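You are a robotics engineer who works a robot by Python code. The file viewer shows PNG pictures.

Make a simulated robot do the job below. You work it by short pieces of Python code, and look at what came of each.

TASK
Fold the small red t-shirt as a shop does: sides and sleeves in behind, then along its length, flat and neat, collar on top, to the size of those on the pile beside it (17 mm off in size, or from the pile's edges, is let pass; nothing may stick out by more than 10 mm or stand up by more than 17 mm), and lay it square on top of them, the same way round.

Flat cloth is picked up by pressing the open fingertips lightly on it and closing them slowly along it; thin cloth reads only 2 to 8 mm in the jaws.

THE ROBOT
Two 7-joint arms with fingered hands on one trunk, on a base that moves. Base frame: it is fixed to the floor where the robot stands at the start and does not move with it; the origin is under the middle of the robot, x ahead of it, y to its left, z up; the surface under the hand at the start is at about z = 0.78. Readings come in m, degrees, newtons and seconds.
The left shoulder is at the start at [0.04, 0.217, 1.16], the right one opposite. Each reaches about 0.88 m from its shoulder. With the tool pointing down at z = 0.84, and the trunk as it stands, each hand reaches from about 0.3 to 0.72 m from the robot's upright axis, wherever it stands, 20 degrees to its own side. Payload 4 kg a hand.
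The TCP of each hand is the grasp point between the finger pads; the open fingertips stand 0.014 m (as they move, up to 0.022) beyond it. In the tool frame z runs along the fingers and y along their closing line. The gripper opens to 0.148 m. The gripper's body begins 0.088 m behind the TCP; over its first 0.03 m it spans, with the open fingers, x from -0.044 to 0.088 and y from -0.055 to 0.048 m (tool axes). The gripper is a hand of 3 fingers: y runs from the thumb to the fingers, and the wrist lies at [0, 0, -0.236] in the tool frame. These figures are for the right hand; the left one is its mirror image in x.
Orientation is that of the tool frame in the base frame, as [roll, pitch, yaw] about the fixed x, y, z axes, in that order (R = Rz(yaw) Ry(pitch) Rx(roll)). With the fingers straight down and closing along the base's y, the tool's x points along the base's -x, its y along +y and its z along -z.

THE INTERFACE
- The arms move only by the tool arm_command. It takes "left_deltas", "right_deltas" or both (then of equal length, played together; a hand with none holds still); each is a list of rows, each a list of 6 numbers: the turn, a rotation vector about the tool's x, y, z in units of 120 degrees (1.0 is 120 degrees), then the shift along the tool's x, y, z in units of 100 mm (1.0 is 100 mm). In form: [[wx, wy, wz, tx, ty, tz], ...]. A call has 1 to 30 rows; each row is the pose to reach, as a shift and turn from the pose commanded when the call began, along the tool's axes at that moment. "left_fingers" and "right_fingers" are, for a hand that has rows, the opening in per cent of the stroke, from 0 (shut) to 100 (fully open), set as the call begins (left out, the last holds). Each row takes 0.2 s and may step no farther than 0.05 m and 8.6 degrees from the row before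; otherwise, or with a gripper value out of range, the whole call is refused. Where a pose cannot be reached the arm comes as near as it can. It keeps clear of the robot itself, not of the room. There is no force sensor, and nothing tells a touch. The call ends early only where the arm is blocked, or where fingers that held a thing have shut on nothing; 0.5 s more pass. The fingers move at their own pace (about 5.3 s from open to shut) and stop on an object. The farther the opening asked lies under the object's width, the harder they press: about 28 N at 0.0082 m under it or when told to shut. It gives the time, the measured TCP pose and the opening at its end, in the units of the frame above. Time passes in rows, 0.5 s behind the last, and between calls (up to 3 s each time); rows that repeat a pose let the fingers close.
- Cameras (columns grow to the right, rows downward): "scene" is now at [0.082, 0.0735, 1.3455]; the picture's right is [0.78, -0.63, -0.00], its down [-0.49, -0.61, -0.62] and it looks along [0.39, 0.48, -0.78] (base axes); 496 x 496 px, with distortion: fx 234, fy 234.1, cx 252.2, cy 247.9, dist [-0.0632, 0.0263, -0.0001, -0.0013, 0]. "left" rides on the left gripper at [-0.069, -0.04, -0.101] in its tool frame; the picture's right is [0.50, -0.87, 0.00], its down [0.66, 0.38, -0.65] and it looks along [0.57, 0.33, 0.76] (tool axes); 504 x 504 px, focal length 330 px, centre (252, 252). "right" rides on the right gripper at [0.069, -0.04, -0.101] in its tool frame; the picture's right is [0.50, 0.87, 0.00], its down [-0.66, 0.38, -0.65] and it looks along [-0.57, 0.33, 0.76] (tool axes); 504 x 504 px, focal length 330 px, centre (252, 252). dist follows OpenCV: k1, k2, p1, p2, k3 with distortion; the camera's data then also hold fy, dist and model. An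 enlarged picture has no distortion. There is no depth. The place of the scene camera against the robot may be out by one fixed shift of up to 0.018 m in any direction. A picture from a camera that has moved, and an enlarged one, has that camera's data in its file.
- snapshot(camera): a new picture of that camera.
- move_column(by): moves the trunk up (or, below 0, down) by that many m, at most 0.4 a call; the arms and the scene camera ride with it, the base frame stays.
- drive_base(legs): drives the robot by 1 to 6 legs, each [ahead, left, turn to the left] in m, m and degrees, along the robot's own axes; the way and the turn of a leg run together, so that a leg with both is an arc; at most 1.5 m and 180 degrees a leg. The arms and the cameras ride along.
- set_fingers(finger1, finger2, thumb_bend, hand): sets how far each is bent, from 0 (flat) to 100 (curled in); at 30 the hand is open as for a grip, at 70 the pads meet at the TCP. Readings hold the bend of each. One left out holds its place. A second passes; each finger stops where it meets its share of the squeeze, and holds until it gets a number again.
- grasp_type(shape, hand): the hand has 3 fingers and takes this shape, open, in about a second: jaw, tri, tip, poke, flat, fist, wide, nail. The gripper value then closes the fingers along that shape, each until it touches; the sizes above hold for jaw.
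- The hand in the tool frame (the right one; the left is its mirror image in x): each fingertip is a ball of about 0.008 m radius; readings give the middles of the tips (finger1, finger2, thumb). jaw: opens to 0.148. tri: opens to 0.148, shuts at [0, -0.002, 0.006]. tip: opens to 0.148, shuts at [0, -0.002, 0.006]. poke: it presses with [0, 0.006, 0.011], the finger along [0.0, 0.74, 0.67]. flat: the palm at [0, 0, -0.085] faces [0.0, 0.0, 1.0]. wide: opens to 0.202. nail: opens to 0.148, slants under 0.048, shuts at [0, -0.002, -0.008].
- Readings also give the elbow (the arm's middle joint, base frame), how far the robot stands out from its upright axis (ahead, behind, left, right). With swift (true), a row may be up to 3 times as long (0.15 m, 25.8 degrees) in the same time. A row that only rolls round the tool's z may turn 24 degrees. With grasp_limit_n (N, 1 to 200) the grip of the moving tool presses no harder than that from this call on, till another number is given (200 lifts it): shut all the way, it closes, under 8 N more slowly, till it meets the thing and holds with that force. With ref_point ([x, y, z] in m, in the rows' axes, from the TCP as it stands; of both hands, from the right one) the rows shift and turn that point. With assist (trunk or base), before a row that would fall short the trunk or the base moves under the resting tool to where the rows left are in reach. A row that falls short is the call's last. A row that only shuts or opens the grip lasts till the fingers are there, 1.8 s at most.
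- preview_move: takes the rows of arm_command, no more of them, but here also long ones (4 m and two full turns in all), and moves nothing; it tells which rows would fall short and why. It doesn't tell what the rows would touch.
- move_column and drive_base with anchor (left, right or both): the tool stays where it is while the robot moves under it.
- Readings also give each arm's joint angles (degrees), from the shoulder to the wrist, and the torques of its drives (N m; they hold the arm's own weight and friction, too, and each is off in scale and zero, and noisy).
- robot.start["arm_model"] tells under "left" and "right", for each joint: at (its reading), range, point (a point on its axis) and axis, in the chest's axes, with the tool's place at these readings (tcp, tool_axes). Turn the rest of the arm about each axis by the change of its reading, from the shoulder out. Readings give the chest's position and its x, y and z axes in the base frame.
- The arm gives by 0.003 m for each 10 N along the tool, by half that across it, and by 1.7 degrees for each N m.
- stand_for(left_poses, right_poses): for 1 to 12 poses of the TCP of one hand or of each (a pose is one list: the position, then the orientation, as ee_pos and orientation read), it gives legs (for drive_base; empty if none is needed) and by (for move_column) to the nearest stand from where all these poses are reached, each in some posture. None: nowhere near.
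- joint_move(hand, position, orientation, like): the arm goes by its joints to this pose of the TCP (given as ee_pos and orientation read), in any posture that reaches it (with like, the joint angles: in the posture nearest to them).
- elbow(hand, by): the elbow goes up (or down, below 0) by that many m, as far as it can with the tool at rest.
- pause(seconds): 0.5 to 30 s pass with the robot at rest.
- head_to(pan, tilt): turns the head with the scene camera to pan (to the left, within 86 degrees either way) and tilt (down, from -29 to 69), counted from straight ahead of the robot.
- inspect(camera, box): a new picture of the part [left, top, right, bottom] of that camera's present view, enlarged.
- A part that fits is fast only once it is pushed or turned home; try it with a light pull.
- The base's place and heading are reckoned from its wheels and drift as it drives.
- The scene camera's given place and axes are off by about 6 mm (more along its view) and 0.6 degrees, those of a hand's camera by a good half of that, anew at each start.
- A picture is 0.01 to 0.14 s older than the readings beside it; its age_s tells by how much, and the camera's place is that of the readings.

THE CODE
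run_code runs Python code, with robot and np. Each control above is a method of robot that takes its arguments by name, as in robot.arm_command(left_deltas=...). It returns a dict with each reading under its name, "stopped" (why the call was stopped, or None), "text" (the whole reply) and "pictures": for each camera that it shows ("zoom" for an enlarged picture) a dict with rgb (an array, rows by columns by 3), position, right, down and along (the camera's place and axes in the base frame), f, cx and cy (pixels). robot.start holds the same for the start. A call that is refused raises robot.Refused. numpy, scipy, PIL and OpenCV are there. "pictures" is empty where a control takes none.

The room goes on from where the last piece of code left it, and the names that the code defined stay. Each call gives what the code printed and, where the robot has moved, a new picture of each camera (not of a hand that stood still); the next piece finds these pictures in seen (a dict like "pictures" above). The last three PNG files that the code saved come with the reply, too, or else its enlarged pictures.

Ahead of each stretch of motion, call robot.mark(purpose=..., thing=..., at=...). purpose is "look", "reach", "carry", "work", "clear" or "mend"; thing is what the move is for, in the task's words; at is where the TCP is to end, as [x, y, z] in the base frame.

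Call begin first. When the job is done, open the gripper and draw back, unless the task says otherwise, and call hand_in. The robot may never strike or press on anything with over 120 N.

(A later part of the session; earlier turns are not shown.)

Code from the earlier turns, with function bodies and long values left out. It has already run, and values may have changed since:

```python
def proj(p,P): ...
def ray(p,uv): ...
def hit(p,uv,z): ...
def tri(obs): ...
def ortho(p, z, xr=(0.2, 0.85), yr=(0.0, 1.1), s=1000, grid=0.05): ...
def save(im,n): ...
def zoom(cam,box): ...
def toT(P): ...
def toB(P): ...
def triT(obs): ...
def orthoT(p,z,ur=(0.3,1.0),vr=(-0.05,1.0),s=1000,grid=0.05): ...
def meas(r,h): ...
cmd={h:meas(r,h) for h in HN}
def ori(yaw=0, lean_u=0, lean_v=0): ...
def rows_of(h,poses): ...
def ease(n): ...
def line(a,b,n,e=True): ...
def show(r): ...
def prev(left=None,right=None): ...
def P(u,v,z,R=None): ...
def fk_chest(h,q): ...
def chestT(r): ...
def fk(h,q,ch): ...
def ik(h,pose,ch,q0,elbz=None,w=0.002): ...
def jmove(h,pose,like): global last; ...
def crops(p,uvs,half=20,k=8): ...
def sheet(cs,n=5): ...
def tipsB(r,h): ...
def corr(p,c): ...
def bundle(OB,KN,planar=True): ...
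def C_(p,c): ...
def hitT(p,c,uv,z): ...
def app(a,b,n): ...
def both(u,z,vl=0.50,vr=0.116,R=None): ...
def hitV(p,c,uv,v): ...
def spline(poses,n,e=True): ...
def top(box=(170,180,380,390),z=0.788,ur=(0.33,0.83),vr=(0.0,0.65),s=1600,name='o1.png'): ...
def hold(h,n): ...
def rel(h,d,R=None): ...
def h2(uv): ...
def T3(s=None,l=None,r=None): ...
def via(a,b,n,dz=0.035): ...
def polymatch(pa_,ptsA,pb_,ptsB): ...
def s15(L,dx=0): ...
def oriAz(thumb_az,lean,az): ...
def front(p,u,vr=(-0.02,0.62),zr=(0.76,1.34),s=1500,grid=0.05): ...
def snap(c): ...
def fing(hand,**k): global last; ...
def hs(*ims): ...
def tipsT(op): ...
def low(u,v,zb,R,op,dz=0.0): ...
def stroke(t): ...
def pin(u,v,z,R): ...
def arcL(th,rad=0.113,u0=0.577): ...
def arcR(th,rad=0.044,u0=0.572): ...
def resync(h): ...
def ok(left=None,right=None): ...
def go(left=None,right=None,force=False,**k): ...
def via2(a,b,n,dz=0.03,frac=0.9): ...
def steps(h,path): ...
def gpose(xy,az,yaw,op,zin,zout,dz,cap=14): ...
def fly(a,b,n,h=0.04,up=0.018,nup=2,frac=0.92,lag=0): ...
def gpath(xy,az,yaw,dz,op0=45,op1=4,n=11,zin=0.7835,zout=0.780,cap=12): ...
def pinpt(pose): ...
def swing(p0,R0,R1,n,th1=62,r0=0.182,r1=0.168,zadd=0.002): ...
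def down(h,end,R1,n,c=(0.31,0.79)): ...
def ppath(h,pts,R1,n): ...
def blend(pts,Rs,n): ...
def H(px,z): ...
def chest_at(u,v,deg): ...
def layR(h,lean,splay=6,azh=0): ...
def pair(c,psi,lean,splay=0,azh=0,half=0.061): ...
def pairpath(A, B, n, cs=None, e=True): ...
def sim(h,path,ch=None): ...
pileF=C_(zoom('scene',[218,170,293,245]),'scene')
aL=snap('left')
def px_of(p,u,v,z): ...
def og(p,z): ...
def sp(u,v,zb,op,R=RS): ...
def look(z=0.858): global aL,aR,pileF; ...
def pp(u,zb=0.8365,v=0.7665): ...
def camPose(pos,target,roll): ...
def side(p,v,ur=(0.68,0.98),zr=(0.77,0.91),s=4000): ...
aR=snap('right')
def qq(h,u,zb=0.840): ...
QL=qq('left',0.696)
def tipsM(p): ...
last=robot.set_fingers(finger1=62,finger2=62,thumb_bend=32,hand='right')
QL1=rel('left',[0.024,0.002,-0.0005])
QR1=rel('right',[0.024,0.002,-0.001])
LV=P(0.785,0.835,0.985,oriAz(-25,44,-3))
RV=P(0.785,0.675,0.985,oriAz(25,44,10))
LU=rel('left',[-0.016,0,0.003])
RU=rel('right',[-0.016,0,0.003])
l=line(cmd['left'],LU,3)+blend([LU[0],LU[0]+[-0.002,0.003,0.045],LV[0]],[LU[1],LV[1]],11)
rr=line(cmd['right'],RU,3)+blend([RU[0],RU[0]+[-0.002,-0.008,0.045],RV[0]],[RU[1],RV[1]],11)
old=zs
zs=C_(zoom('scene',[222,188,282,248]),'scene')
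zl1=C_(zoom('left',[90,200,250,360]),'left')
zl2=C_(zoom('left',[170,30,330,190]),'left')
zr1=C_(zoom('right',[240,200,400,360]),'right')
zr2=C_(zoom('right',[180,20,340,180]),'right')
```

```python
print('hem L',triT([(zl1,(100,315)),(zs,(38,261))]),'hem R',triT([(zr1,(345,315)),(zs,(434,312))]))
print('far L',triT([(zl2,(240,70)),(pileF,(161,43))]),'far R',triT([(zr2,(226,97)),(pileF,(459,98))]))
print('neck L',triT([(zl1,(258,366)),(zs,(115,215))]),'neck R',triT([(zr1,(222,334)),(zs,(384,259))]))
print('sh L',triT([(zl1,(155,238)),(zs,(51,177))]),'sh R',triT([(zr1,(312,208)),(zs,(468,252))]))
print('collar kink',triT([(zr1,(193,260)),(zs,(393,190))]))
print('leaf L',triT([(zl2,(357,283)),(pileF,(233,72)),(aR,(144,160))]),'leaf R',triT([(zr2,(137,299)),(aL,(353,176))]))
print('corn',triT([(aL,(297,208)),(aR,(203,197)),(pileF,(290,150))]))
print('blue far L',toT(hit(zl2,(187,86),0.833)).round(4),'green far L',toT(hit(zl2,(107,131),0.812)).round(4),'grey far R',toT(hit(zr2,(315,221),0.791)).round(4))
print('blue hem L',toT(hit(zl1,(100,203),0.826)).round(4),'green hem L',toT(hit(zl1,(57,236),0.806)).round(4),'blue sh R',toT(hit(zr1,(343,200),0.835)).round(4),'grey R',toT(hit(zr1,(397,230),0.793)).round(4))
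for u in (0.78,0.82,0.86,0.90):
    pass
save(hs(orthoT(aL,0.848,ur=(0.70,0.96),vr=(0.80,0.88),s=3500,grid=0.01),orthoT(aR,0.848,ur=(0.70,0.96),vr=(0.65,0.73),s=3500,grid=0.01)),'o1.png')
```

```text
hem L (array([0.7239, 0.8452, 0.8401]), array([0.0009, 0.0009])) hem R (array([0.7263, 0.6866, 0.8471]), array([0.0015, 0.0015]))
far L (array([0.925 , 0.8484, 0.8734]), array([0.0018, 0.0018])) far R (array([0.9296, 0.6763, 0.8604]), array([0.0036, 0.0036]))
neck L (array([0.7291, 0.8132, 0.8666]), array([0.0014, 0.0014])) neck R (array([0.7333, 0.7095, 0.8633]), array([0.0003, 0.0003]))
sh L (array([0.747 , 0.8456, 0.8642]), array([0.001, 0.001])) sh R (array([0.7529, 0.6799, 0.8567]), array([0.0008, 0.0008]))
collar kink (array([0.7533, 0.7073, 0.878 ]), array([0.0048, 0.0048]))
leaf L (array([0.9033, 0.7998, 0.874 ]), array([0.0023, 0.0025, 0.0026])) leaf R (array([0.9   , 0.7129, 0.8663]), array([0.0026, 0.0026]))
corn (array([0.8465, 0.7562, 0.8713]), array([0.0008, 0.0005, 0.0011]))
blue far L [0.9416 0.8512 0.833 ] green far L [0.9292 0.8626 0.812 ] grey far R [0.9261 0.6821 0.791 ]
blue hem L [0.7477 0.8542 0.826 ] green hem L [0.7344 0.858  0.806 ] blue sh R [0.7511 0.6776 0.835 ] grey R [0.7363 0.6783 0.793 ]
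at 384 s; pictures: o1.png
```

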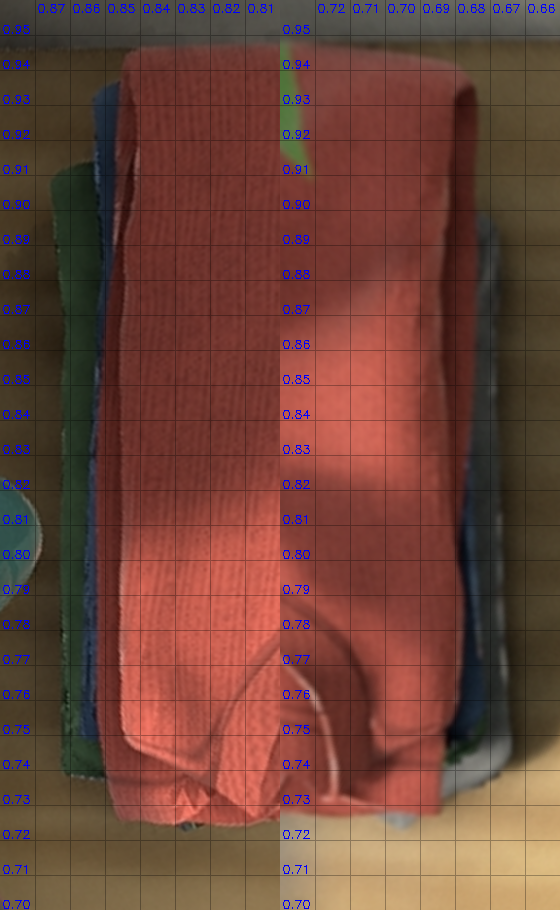

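```python
RLm=oriAz(-66,45,-6); RRm=oriAz(68,45,8)
def tp(h,u,v,z): 
    R={'left':RLm,'right':RRm}[h]; b={'left':np.array([0.001,-0.001,-0.0003]),'right':np.array([-0.0014,-0.0036,0.0016])}[h]
    p,_=low(u,v,z-0.008,R,75); return (p-b,R)
ML=tp('left',0.763,0.873,0.8345); MR=tp('right',0.763,0.658,0.8345)
print((tipsT(75)@RLm.T+ML[0]).round(3),(tipsT(75)@RRm.T+MR[0]).round(3))
l=blend([cmd['left'][0],ML[0]+[-0.004,0.003,0.05],ML[0]],[cmd['left'][1],RLm],10)
rr=blend([cmd['right'][0],MR[0]+[-0.004,-0.003,0.05],MR[0]],[cmd['right'][1],RRm],10)
print(steps('left',l),steps('right',rr),sim('left',l)[-1],sim('right',rr)[-1],ok(l,rr))
for a_,b_ in zip(l,rr): print((tipsT(75)@a_[1].T+a_[0]).round(3).tolist(),(tipsT(75)@b_[1].T+b_[0]).round(3).tolist())
```

```text
[[0.762 0.874 0.835]
 [0.835 0.922 0.902]
 [0.823 0.812 0.902]] [[0.839 0.617 0.9  ]
 [0.764 0.662 0.833]
 [0.823 0.725 0.9  ]]
(np.float64(0.013666325243637577), np.float64(4.985389746915585)) (np.float64(0.013064942070730638), np.float64(5.407110090256351)) ([89, 29, -109, 68, -126, 40, -24], 0.0, [0.4, 1.0, 1.13]) ([99, -1, -133, 63, -127, 47, 16], 0.0, [0.49, 0.45, 1.18]) True
[[0.752, 0.806, 0.939], [0.79, 0.904, 0.971], [0.831, 0.812, 1.016]] [[0.793, 0.611, 0.965], [0.751, 0.71, 0.942], [0.831, 0.701, 1.016]]
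[[0.753, 0.816, 0.93], [0.795, 0.911, 0.966], [0.832, 0.816, 1.007]] [[0.799, 0.609, 0.959], [0.752, 0.704, 0.931], [0.832, 0.702, 1.007]]
[[0.754, 0.829, 0.92], [0.802, 0.919, 0.96], [0.832, 0.82, 0.996]] [[0.806, 0.606, 0.953], [0.755, 0.697, 0.918], [0.833, 0.704, 0.995]]
[[0.756, 0.842, 0.907], [0.808, 0.927, 0.953], [0.833, 0.824, 0.984]] [[0.813, 0.604, 0.945], [0.757, 0.69, 0.904], [0.834, 0.706, 0.981]]
[[0.757, 0.853, 0.894], [0.815, 0.932, 0.945], [0.832, 0.826, 0.97]] [[0.82, 0.604, 0.937], [0.759, 0.683, 0.89], [0.834, 0.709, 0.966]]
[[0.759, 0.862, 0.88], [0.821, 0.933, 0.935], [0.831, 0.826, 0.954]] [[0.826, 0.605, 0.928], [0.761, 0.676, 0.875], [0.832, 0.713, 0.95]]
[[0.76, 0.867, 0.866], [0.826, 0.932, 0.926], [0.829, 0.823, 0.939]] [[0.831, 0.608, 0.92], [0.762, 0.671, 0.862], [0.83, 0.717, 0.935]]
[[0.761, 0.87, 0.853], [0.83, 0.928, 0.916], [0.827, 0.819, 0.924]] [[0.834, 0.611, 0.912], [0.763, 0.667, 0.85], [0.828, 0.72, 0.921]]
[[0.761, 0.873, 0.843], [0.833, 0.925, 0.908], [0.825, 0.815, 0.911]] [[0.837, 0.614, 0.905], [0.764, 0.664, 0.84], [0.825, 0.723, 0.909]]
[[0.762, 0.874, 0.835], [0.835, 0.922, 0.902], [0.823, 0.812, 0.902]] [[0.839, 0.617, 0.9], [0.764, 0.662, 0.833], [0.823, 0.725, 0.9]]
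at 384 s; pictures: scene
```

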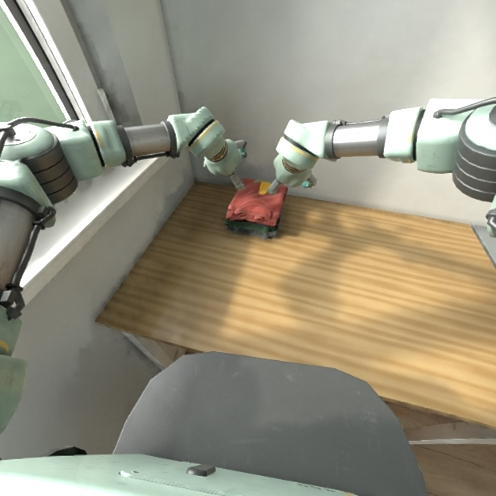

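```python
robot.mark(purpose='mend',thing='blue shirt on the pile, squared again',at=list(toB(ML[0])))
l=blend([cmd['left'][0],ML[0]+[-0.004,0.009,0.052],ML[0]],[cmd['left'][1],RLm],10)
rr=blend([cmd['right'][0],MR[0]+[-0.004,-0.010,0.052],MR[0]],[cmd['right'][1],RRm],10)
r=go(left=l,right=rr,lf=75,rf=75)
def tipsW(r,h):
    p,R=meas(r,h); return (np.array(r[h+'_fingertips'])@R.T+p).round(4)
print(tipsW(r,'left').tolist(),tipsW(r,'right').tolist())
look(0.835)
```

```text
t 386.2 stopped None
left pos [0.8041 0.8688 0.8835] err mm [ 1.7 -1.  -0.4] rot err [-0.1  0.   0.1] open 0.109 bend [40.0, 40.0, 41.0]
   q [89.6, 28.7, -109.1, 68.7, -127.6, 40.4, -21.9] tau [21.29, 1.91, 6.19, -0.2, -0.6, -0.47, 0.19] elbow [0.393 1.002 1.137]
   tips [[-0.0547, 0.0317, 0.0054], [0.0554, 0.0313, 0.0052], [-0.0004, -0.0626, 0.0057]]
right pos [0.8028 0.6642 0.883 ] err mm [-1.9 -3.   1. ] rot err [0.2 0.1 0.1] open 0.1085 bend [40.0, 40.0, 41.0]
   q [98.1, 1.9, -128.5, 66.0, -132.6, 50.3, 15.9] tau [28.2, 4.68, 6.8, -4.75, -1.01, -0.01, 0.05] elbow [0.488 0.437 1.182]
   tips [[0.0549, 0.0319, 0.0058], [-0.0548, 0.0315, 0.0054], [-0.0003, -0.0635, 0.0069]]
out [0.82, 0.28, 0.45, 0.28] chest [0.069 0.598 1.149] trunk [-0.32, 0.186]
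["left joints allow a turn about the tool's z of: [170.0, -230.0]", "right joints allow a turn about the tool's z of: [180.0, -200.0]"]
[[0.8357, 0.9206, 0.9019], [0.763, 0.8723, 0.8349], [0.8249, 0.8124, 0.9019]] [[0.8368, 0.6134, 0.901], [0.7622, 0.6587, 0.8345], [0.8219, 0.7226, 0.9005]]
at 386 s; pictures: scene, right, left, o1.png, o2.png
```

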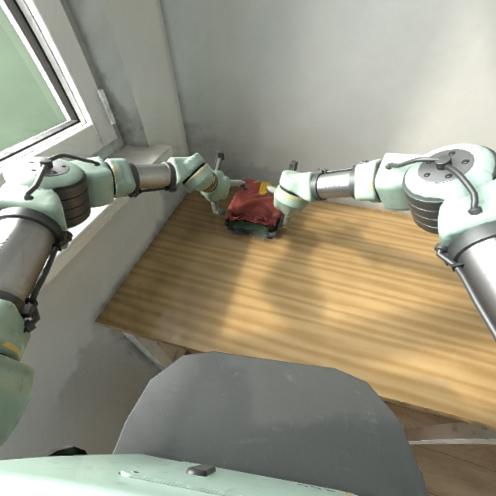

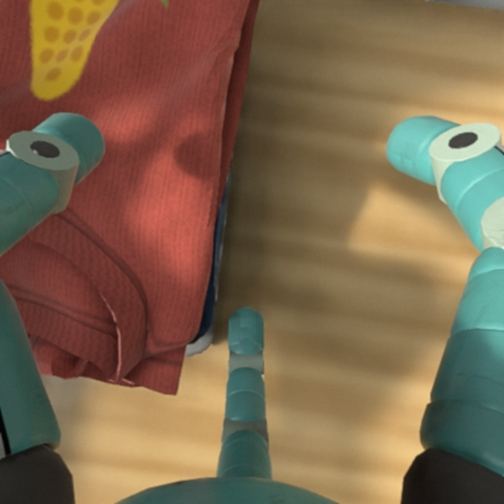

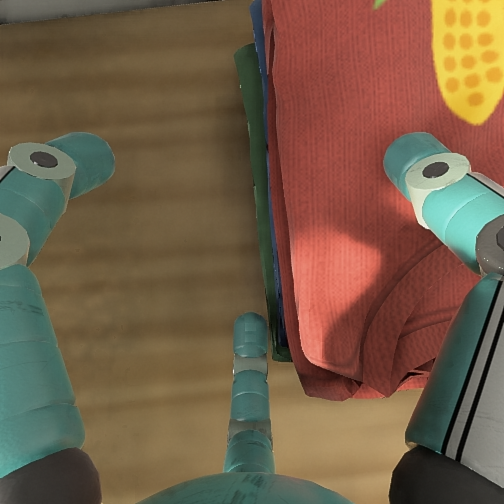

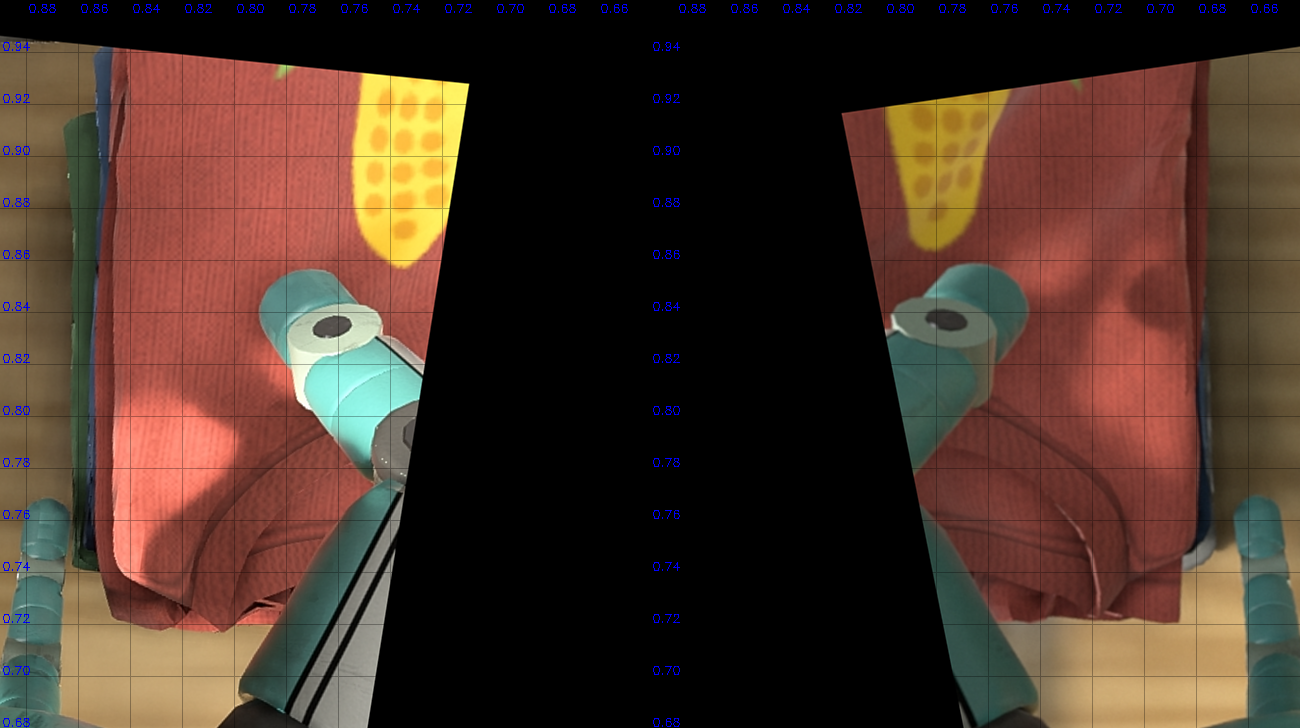

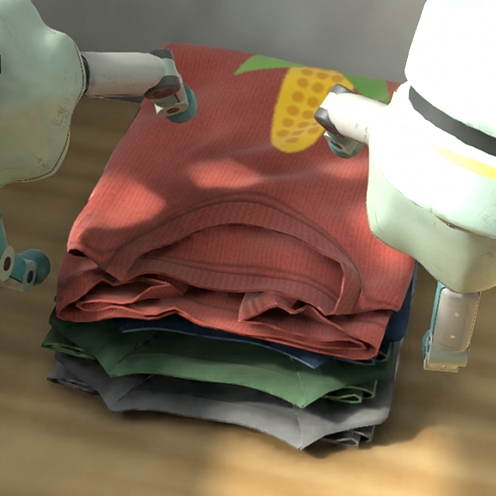

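```python
r0=r
L1=rel('left',[0,-0.0098,0]); R1=rel('right',[0,0.0108,0])
r=go(left=line(cmd['left'],L1,4),right=line(cmd['right'],R1,4))
print((tipsW(r,'left')-tipsW(r0,'left')).tolist(),(tipsW(r,'right')-tipsW(r0,'right')).tolist())
look(0.835)
```

```text
t 387.5 stopped None
left pos [0.8039 0.8598 0.884 ] err mm [ 1.5 -0.2  0.1] rot err [0.  0.1 0. ] open 0.1092 bend [40.0, 40.0, 41.0]
   q [89.7, 27.9, -109.1, 69.1, -128.8, 41.2, -20.6] tau [22.04, -1.12, 6.59, 0.17, -0.22, -0.66, 0.31] elbow [0.396 0.998 1.138]
   tips [[-0.0547, 0.0317, 0.0054], [0.0539, 0.0337, 0.0055], [-0.0004, -0.0626, 0.0057]]
right pos [0.8032 0.6739 0.8831] err mm [-1.5 -4.2  1.1] rot err [0.1 0.  0.1] open 0.1104 bend [40.0, 40.0, 40.0]
   q [97.6, 0.4, -128.2, 64.0, -131.6, 50.6, 14.7] tau [27.63, 3.38, 7.23, -4.27, -0.7, -0.36, 0.18] elbow [0.486 0.446 1.179]
   tips [[0.0549, 0.0319, 0.0058], [-0.0543, 0.0335, 0.0054], [-0.0003, -0.0635, 0.0069]]
out [0.82, 0.28, 0.44, 0.28] chest [0.069 0.598 1.149] trunk [-0.32, 0.186]
["left joints allow a turn about the tool's z of: [180.0, -230.0]", "right joints allow a turn about the tool's z of: [180.0, -190.0]"]
[[-9.999999999998899e-05, -0.009000000000000008, 0.0004999999999999449], [0.00029999999999996696, -0.006000000000000005, 0.000300000000000078], [-0.00029999999999996696, -0.009099999999999997, 0.00039999999999995595]] [[0.00029999999999996696, 0.009600000000000053, 0.00029999999999996696], [0.00029999999999996696, 0.007600000000000051, -0.00029999999999996696], [0.00040000000000006697, 0.009699999999999931, 0.0]]
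at 387 s; pictures: scene, right, left, o1.png, o2.png
```

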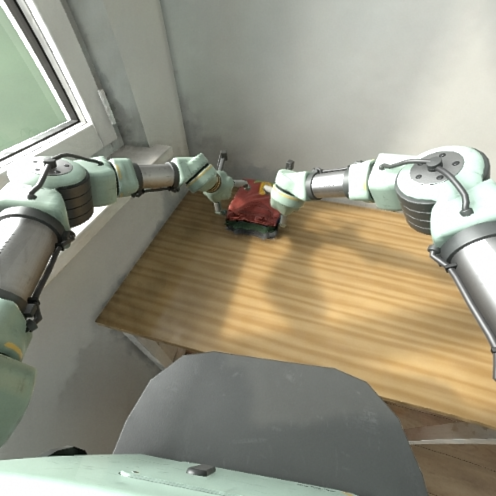

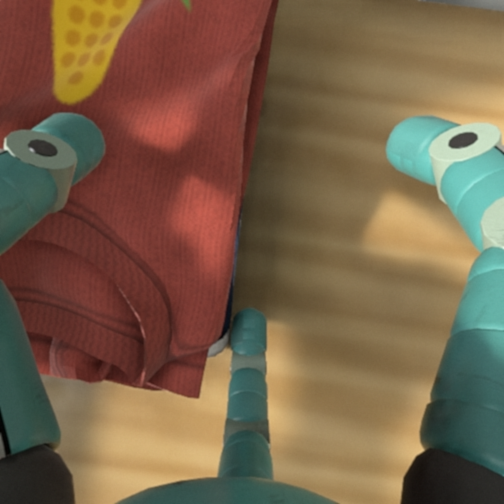

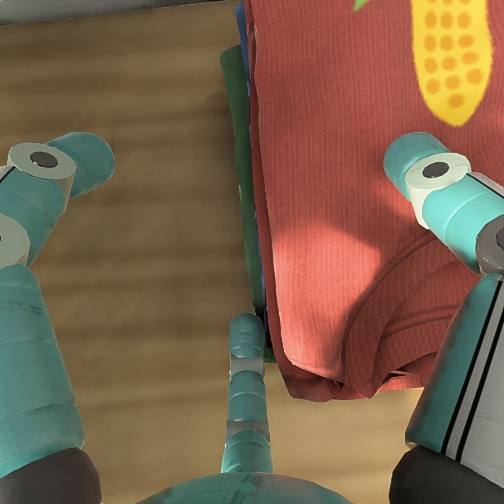

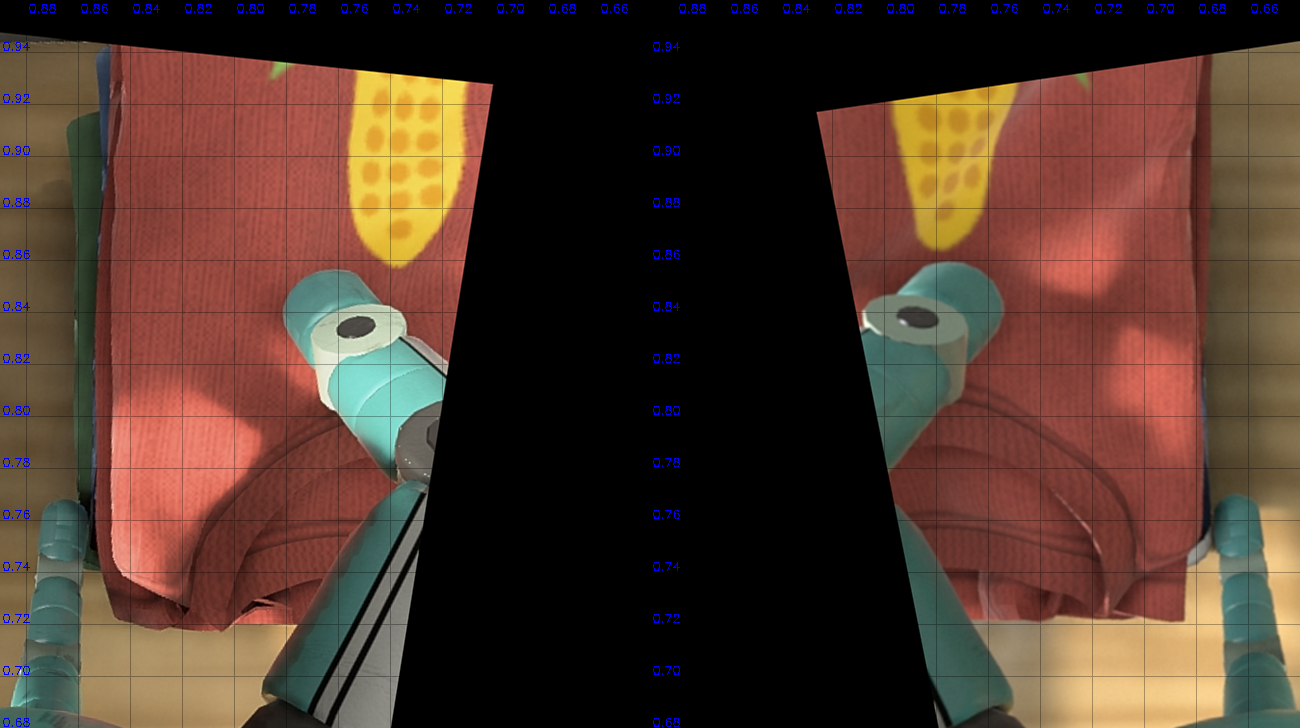

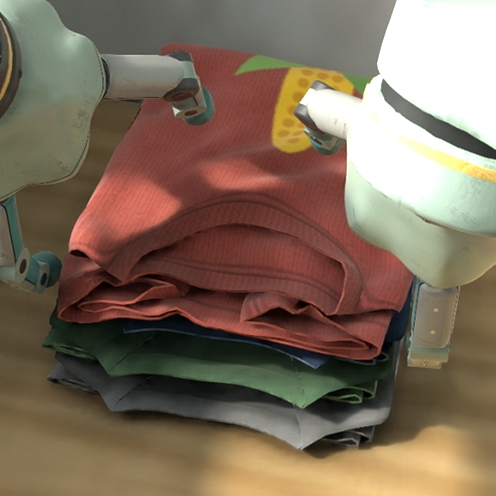

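```python
L2=rel('left',[-0.0135,0,0]); R2=rel('right',[-0.0085,0,0])
r=go(left=line(cmd['left'],L2,6),right=line(cmd['right'],R2,6))
look(0.835)
zs3=C_(zoom('scene',[222,188,282,248]),'scene'); save(hs(old['rgb'],zs3['rgb']),'o3.png')
```

```text
t 389.1 stopped None
left pos [0.7908 0.8588 0.8836] err mm [ 1.8 -1.1 -0.3] rot err [ 0.1  0.  -0.1] open 0.1111 bend [40.0, 40.0, 40.0]
   q [90.0, 29.8, -109.3, 73.8, -132.9, 42.7, -17.1] tau [20.82, 0.31, 6.43, 0.69, -0.27, -0.46, 0.29] elbow [0.389 1.008 1.14 ]
   tips [[-0.0547, 0.0317, 0.0054], [0.0552, 0.0307, 0.006], [-0.0004, -0.0626, 0.0057]]
right pos [0.7951 0.6739 0.8835] err mm [-1.1 -4.1  1.5] rot err [0.1 0.  0.2] open 0.1104 bend [40.0, 40.0, 40.0]
   q [98.3, 0.9, -128.5, 66.9, -133.5, 51.6, 17.1] tau [28.3, 3.17, 7.78, -4.25, -0.79, -0.24, 0.21] elbow [0.486 0.443 1.184]
   tips [[0.0549, 0.0319, 0.0058], [-0.0558, 0.0318, 0.0049], [-0.0003, -0.0635, 0.0069]]
out [0.8, 0.28, 0.45, 0.28] chest [0.069 0.598 1.149] trunk [-0.32, 0.186]
["left joints allow a turn about the tool's z of: [190.0, -230.0]", "right joints allow a turn about the tool's z of: [180.0, -200.0]"]
at 389 s; pictures: scene, right, left, o1.png, o2.png, o3.png
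```

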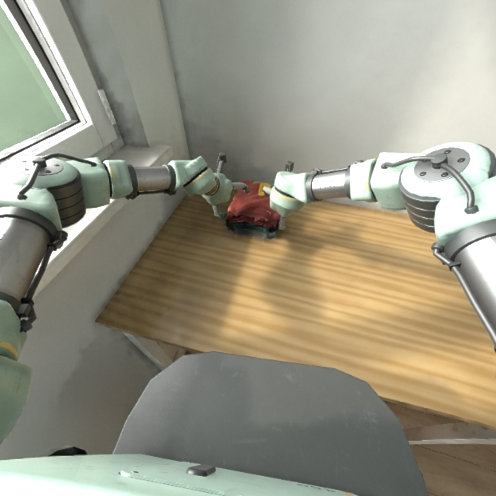

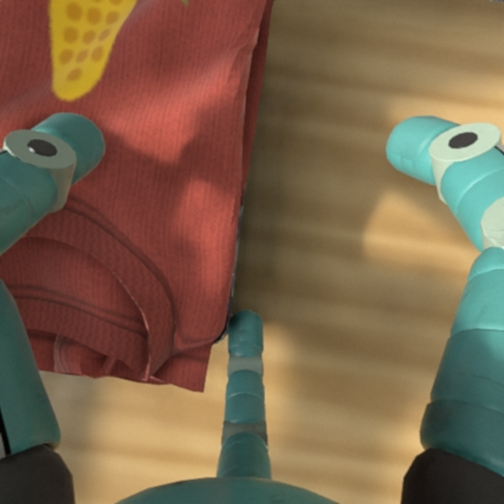

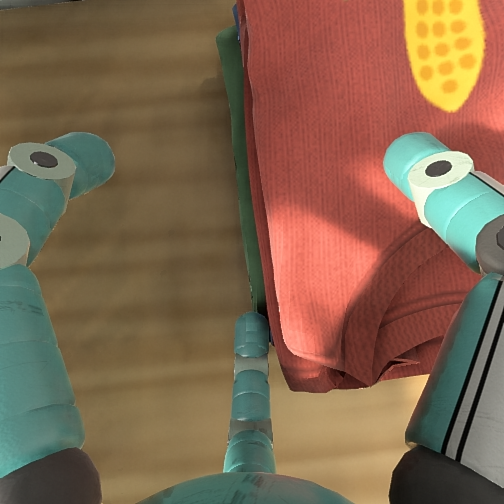

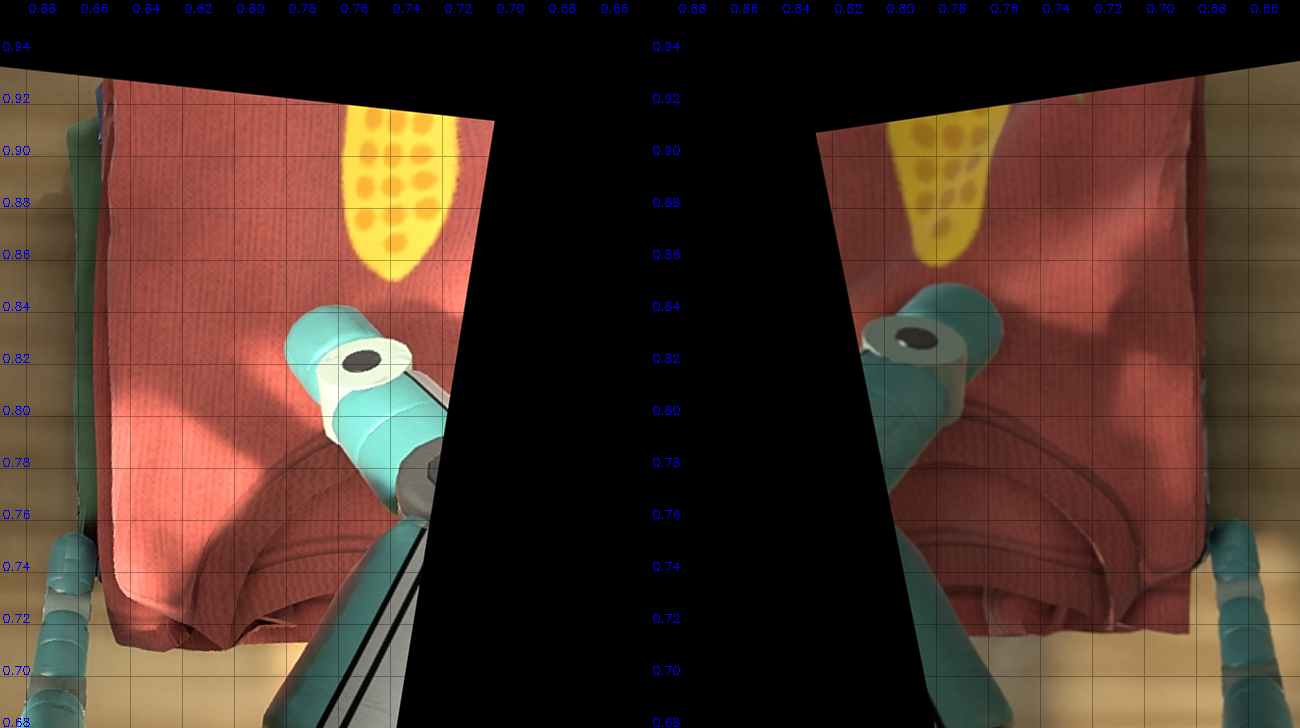

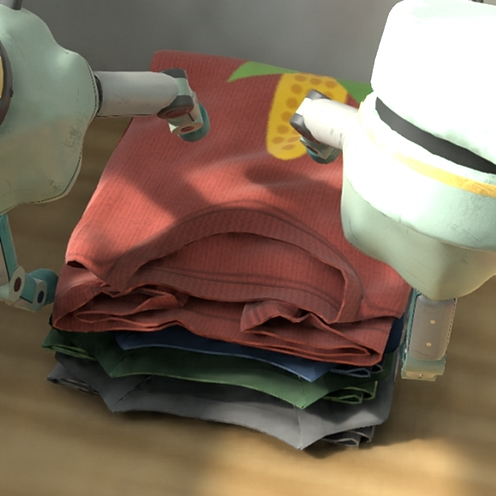

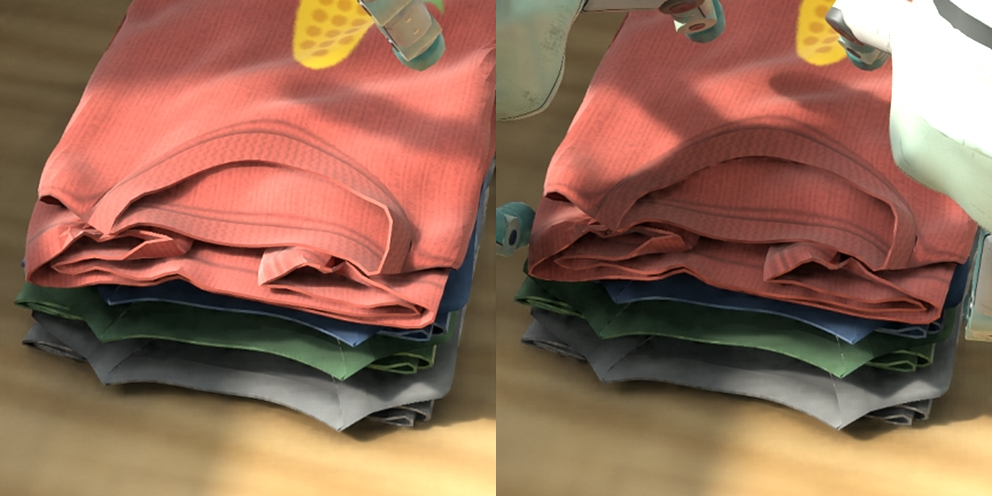

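```python
L0=cmd['left']; R0=cmd['right']
Lp=[L0[0],L0[0]+[0,0.014,0.006],L0[0]+[-0.01,0.02,0.05],np.array([0.73,0.865,0.985]),np.array([0.67,0.85,1.01])]
Rp=[R0[0],R0[0]+[0,-0.018,0.006],R0[0]+[-0.01,-0.028,0.05],np.array([0.73,0.62,0.985]),np.array([0.66,0.58,1.01])]
pl=line(L0,(Lp[1],L0[1]),2,False); pr=line(R0,(Rp[1],R0[1]),2,False)
pl+=blend(Lp[1:],[L0[1],oriAz(-66,30,-6)],10); pr+=blend(Rp[1:],[R0[1],oriAz(68,30,8)],10)
print(steps('left',pl),steps('right',pr))
for a,b in zip(pl,sim('left',pl)): print(a[0].round(3),b)
for a,b in zip(pr,sim('right',pr)): print(a[0].round(3),b)
print(ok(pl,pr))
print({k:v for k,v in last.items() if 'elbow' in k or 'open' in k or 'grip' in k})
```

```text
(np.float64(0.023841216841944846), np.float64(1.8600000000000023)) (np.float64(0.0274367527479358), np.float64(1.86))
[0.789 0.867 0.887] ([90, 31, -109, 73, -131, 42, -19], 0.0, [0.39, 1.01, 1.14])
[0.789 0.874 0.89 ] ([90, 31, -109, 73, -129, 41, -20], 0.0, [0.39, 1.01, 1.14])
[0.787 0.876 0.902] ([92, 31, -110, 73, -126, 43, -23], 0.0, [0.39, 1.02, 1.15])
[0.784 0.879 0.918] ([94, 32, -110, 73, -123, 45, -27], 0.0, [0.38, 1.02, 1.16])
[0.778 0.88  0.936] ([97, 32, -110, 74, -120, 48, -30], 0.0, [0.38, 1.02, 1.18])
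[0.767 0.877 0.954] ([100, 33, -111, 77, -118, 52, -32], 0.0, [0.38, 1.02, 1.19])
[0.751 0.872 0.97 ] ([103, 34, -111, 80, -117, 55, -32], 0.0, [0.37, 1.03, 1.21])
[0.732 0.866 0.984] ([105, 35, -112, 84, -116, 59, -31], 0.0, [0.37, 1.03, 1.22])
[0.713 0.86  0.994] ([108, 35, -112, 88, -116, 62, -31], 0.0, [0.36, 1.04, 1.23])
[0.696 0.856 1.001] ([110, 36, -113, 91, -115, 65, -30], 0.0, [0.35, 1.04, 1.24])
[0.681 0.852 1.006] ([111, 37, -113, 94, -115, 67, -29], 0.0, [0.35, 1.04, 1.25])
[0.67 0.85 1.01] ([113, 37, -113, 96, -114, 68, -29], 0.0, [0.34, 1.04, 1.26])
[0.796 0.669 0.885] ([98, 1, -128, 65, -132, 51, 16], 0.0, [0.49, 0.44, 1.18])
[0.796 0.66  0.888] ([99, 2, -129, 67, -133, 51, 16], 0.0, [0.49, 0.43, 1.18])
[0.794 0.657 0.902] ([100, 3, -128, 68, -130, 52, 14], 0.0, [0.49, 0.43, 1.2])
[0.79  0.653 0.92 ] ([103, 4, -127, 70, -127, 53, 10], 0.0, [0.49, 0.42, 1.21])
[0.782 0.648 0.939] ([105, 5, -127, 72, -123, 54, 7], 0.0, [0.48, 0.41, 1.23])
[0.768 0.64  0.958] ([109, 7, -126, 76, -121, 56, 6], 0.0, [0.48, 0.4, 1.25])
[0.748 0.629 0.974] ([112, 9, -126, 82, -119, 58, 5], 0.0, [0.47, 0.39, 1.27])
[0.727 0.618 0.987] ([115, 12, -126, 87, -117, 60, 5], 0.0, [0.47, 0.37, 1.29])
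[0.706 0.607 0.996] ([118, 14, -125, 92, -116, 62, 5], 0.0, [0.46, 0.36, 1.3])
[0.687 0.596 1.002] ([120, 16, -125, 96, -115, 63, 5], 0.0, [0.45, 0.34, 1.31])
[0.671 0.587 1.007] ([121, 17, -125, 100, -114, 64, 5], 0.0, [0.45, 0.33, 1.32])
[0.66 0.58 1.01] ([122, 18, -125, 102, -113, 65, 5], 0.0, [0.45, 0.33, 1.32])
True
{'left_opening': 0.1111, 'left_elbow': [0.152, 1.07, 1.14], 'right_opening': 0.1104, 'right_elbow': [0.374, 0.541, 1.184]}
at 389 s; pictures: scene
```

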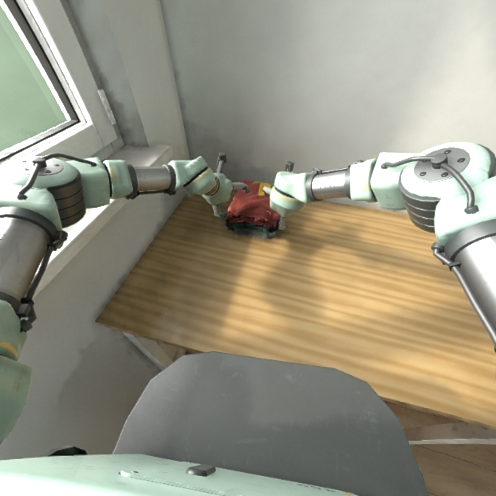

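```python
for endp,R1 in [((0.68,0.80,1.0),oriAz(-66,40,-6)),((0.69,0.81,0.99),oriAz(-66,45,-6)),((0.69,0.81,0.99),oriAz(-60,45,4))]:
    Lp=[L0[0],L0[0]+[0,0.014,0.006],L0[0]+[-0.008,0.016,0.05],np.array([0.745,0.85,0.975]),np.array(endp)]
    pl=line(L0,(Lp[1],L0[1]),2,False)+blend(Lp[1:],[L0[1],R1],10)
    print(steps('left',pl)); 
    s=sim('left',pl); print([b[2] for b in s]); print(s[-1])
```

```text
(np.float64(0.024689744077277552), np.float64(0.620000000000005))
[[0.39, 1.01, 1.14], [0.39, 1.01, 1.14], [0.39, 1.02, 1.15], [0.38, 1.02, 1.16], [0.38, 1.02, 1.17], [0.38, 1.03, 1.19], [0.37, 1.03, 1.2], [0.37, 1.03, 1.21], [0.36, 1.03, 1.22], [0.36, 1.03, 1.23], [0.36, 1.03, 1.24], [0.36, 1.03, 1.24]]
([109, 35, -112, 104, -133, 65, -9], 0.0, [0.36, 1.03, 1.24])
(np.float64(0.022570665559767077), np.float64(7.178404307825682e-15))
[[0.39, 1.01, 1.14], [0.39, 1.01, 1.14], [0.39, 1.02, 1.15], [0.38, 1.02, 1.16], [0.38, 1.03, 1.17], [0.37, 1.03, 1.18], [0.37, 1.03, 1.19], [0.37, 1.04, 1.2], [0.36, 1.04, 1.21], [0.36, 1.04, 1.21], [0.36, 1.04, 1.22], [0.36, 1.04, 1.22]]
([105, 37, -111, 105, -142, 63, -5], 0.0, [0.36, 1.04, 1.22])
(np.float64(0.022570665559767077), np.float64(0.9557749907365343))
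[[0.39, 1.01, 1.14], [0.39, 1.01, 1.14], [0.39, 1.02, 1.15], [0.38, 1.02, 1.16], [0.38, 1.02, 1.17], [0.38, 1.03, 1.18], [0.37, 1.03, 1.2], [0.37, 1.03, 1.21], [0.37, 1.03, 1.22], [0.37, 1.02, 1.22], [0.37, 1.02, 1.23], [0.37, 1.02, 1.23]]
([107, 32, -113, 105, -147, 72, 1], 0.0, [0.37, 1.02, 1.23])
at 389 s; pictures: none, as the robot has not moved
```

```python
Lp=[L0[0],L0[0]+[0,0.014,0.006],L0[0]+[-0.008,0.016,0.05],np.array([0.745,0.85,0.975]),np.array([0.68,0.82,1.0])]
pl=line(L0,(Lp[1],L0[1]),2,False)+blend(Lp[1:],[L0[1],oriAz(-64,33,-4)],10)
Rp=[R0[0],R0[0]+[0,-0.018,0.006],R0[0]+[-0.01,-0.028,0.05],np.array([0.74,0.625,0.975]),np.array([0.68,0.60,1.0])]
pr=line(R0,(Rp[1],R0[1]),2,False)+blend(Rp[1:],[R0[1],oriAz(68,33,12)],10)
print([b[2] for b in sim('left',pl)])
robot.mark(purpose='clear',thing='the pile with the red t-shirt',at=list(map(float,toB(np.array([0.68,0.82,1.0])))))
r=go(left=pl,right=pr,lf=100,rf=100)
look(0.85)
```

```text
[[0.39, 1.01, 1.14], [0.39, 1.01, 1.14], [0.39, 1.02, 1.15], [0.39, 1.02, 1.16], [0.38, 1.02, 1.18], [0.38, 1.02, 1.19], [0.38, 1.02, 1.21], [0.37, 1.02, 1.22], [0.37, 1.02, 1.23], [0.37, 1.02, 1.24], [0.36, 1.03, 1.25], [0.36, 1.03, 1.25]]
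t 392.2 stopped None
left pos [0.681  0.8188 0.9998] err mm [ 1.  -1.2 -0.2] rot err [ 0.1 -0.1  0.1] open 0.1469 bend [30.0, 30.0, 31.0]
   q [111.4, 33.4, -113.3, 98.1, -121.7, 67.3, -17.6] tau [19.38, -0.12, 6.84, -1.81, -0.51, -0.31, 0.11] elbow [0.359 1.026 1.255]
   tips [[-0.072, 0.0414, 0.005], [0.0719, 0.0413, 0.0051], [0.0001, -0.0809, 0.0064]]
right pos [0.6784 0.5958 1.001 ] err mm [-1.6 -4.2  1. ] rot err [ 0.3  0.1 -0.2] open 0.1481 bend [30.0, 30.0, 30.0]
   q [120.5, 18.1, -124.9, 100.7, -116.8, 61.2, 9.7] tau [23.18, 3.82, 8.16, -4.62, -0.72, -0.1, 0.11] elbow [0.449 0.331 1.314]
   tips [[0.0708, 0.0409, 0.0062], [-0.0709, 0.0416, 0.0061], [-0.0002, -0.0818, 0.0053]]
out [0.7, 0.28, 0.47, 0.38] chest [0.068 0.597 1.148] trunk [-0.32, 0.186]
["left joints allow a turn about the tool's z of: [160.0, -220.0]", "right joints allow a turn about the tool's z of: [200.0, -190.0]"]
at 392 s; pictures: scene, right, left, o1.png, o2.png
```

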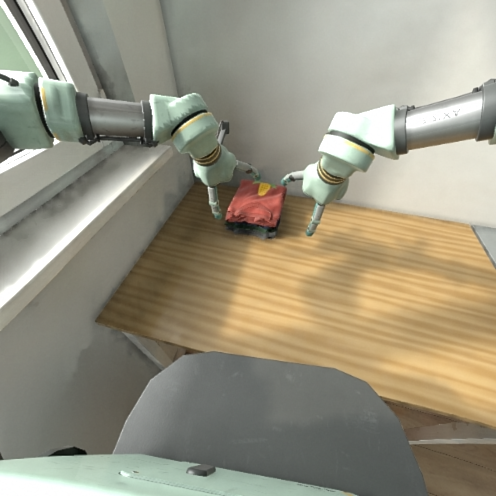

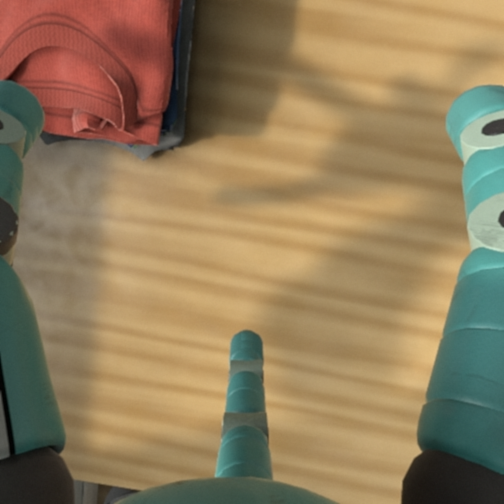

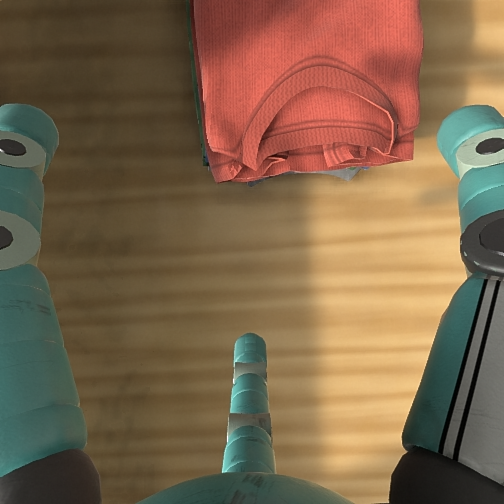

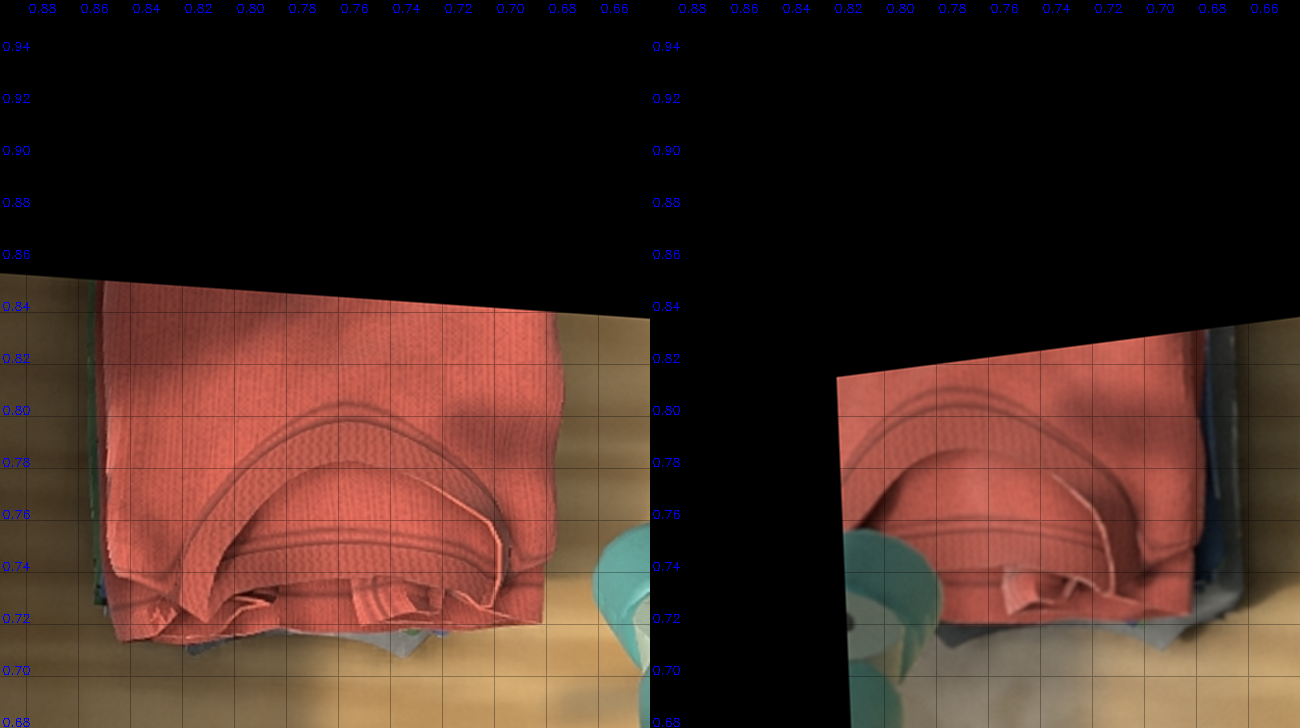

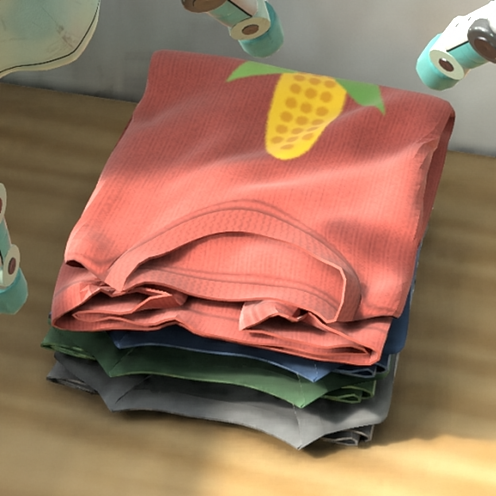

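```python
from PIL import Image
z1=C_(zoom('scene',[222,178,290,246]),'scene')
z2=C_(zoom('scene',[222,200,282,260]),'scene')
save(np.array(Image.fromarray(z1['rgb']).resize((992,992),Image.LANCZOS)),'f1.png')
save(np.array(Image.fromarray(z2['rgb']).resize((992,992),Image.LANCZOS)),'f2.png')
save(hs(orthoT(z1,0.872,ur=(0.68,0.98),vr=(0.64,0.89),s=2600,grid=0.02),orthoT(z1,0.843,ur=(0.68,0.98),vr=(0.64,0.89),s=2600,grid=0.02)),'f3.png')
```

```text
at 392 s; pictures: f1.png, f2.png, f3.png
```

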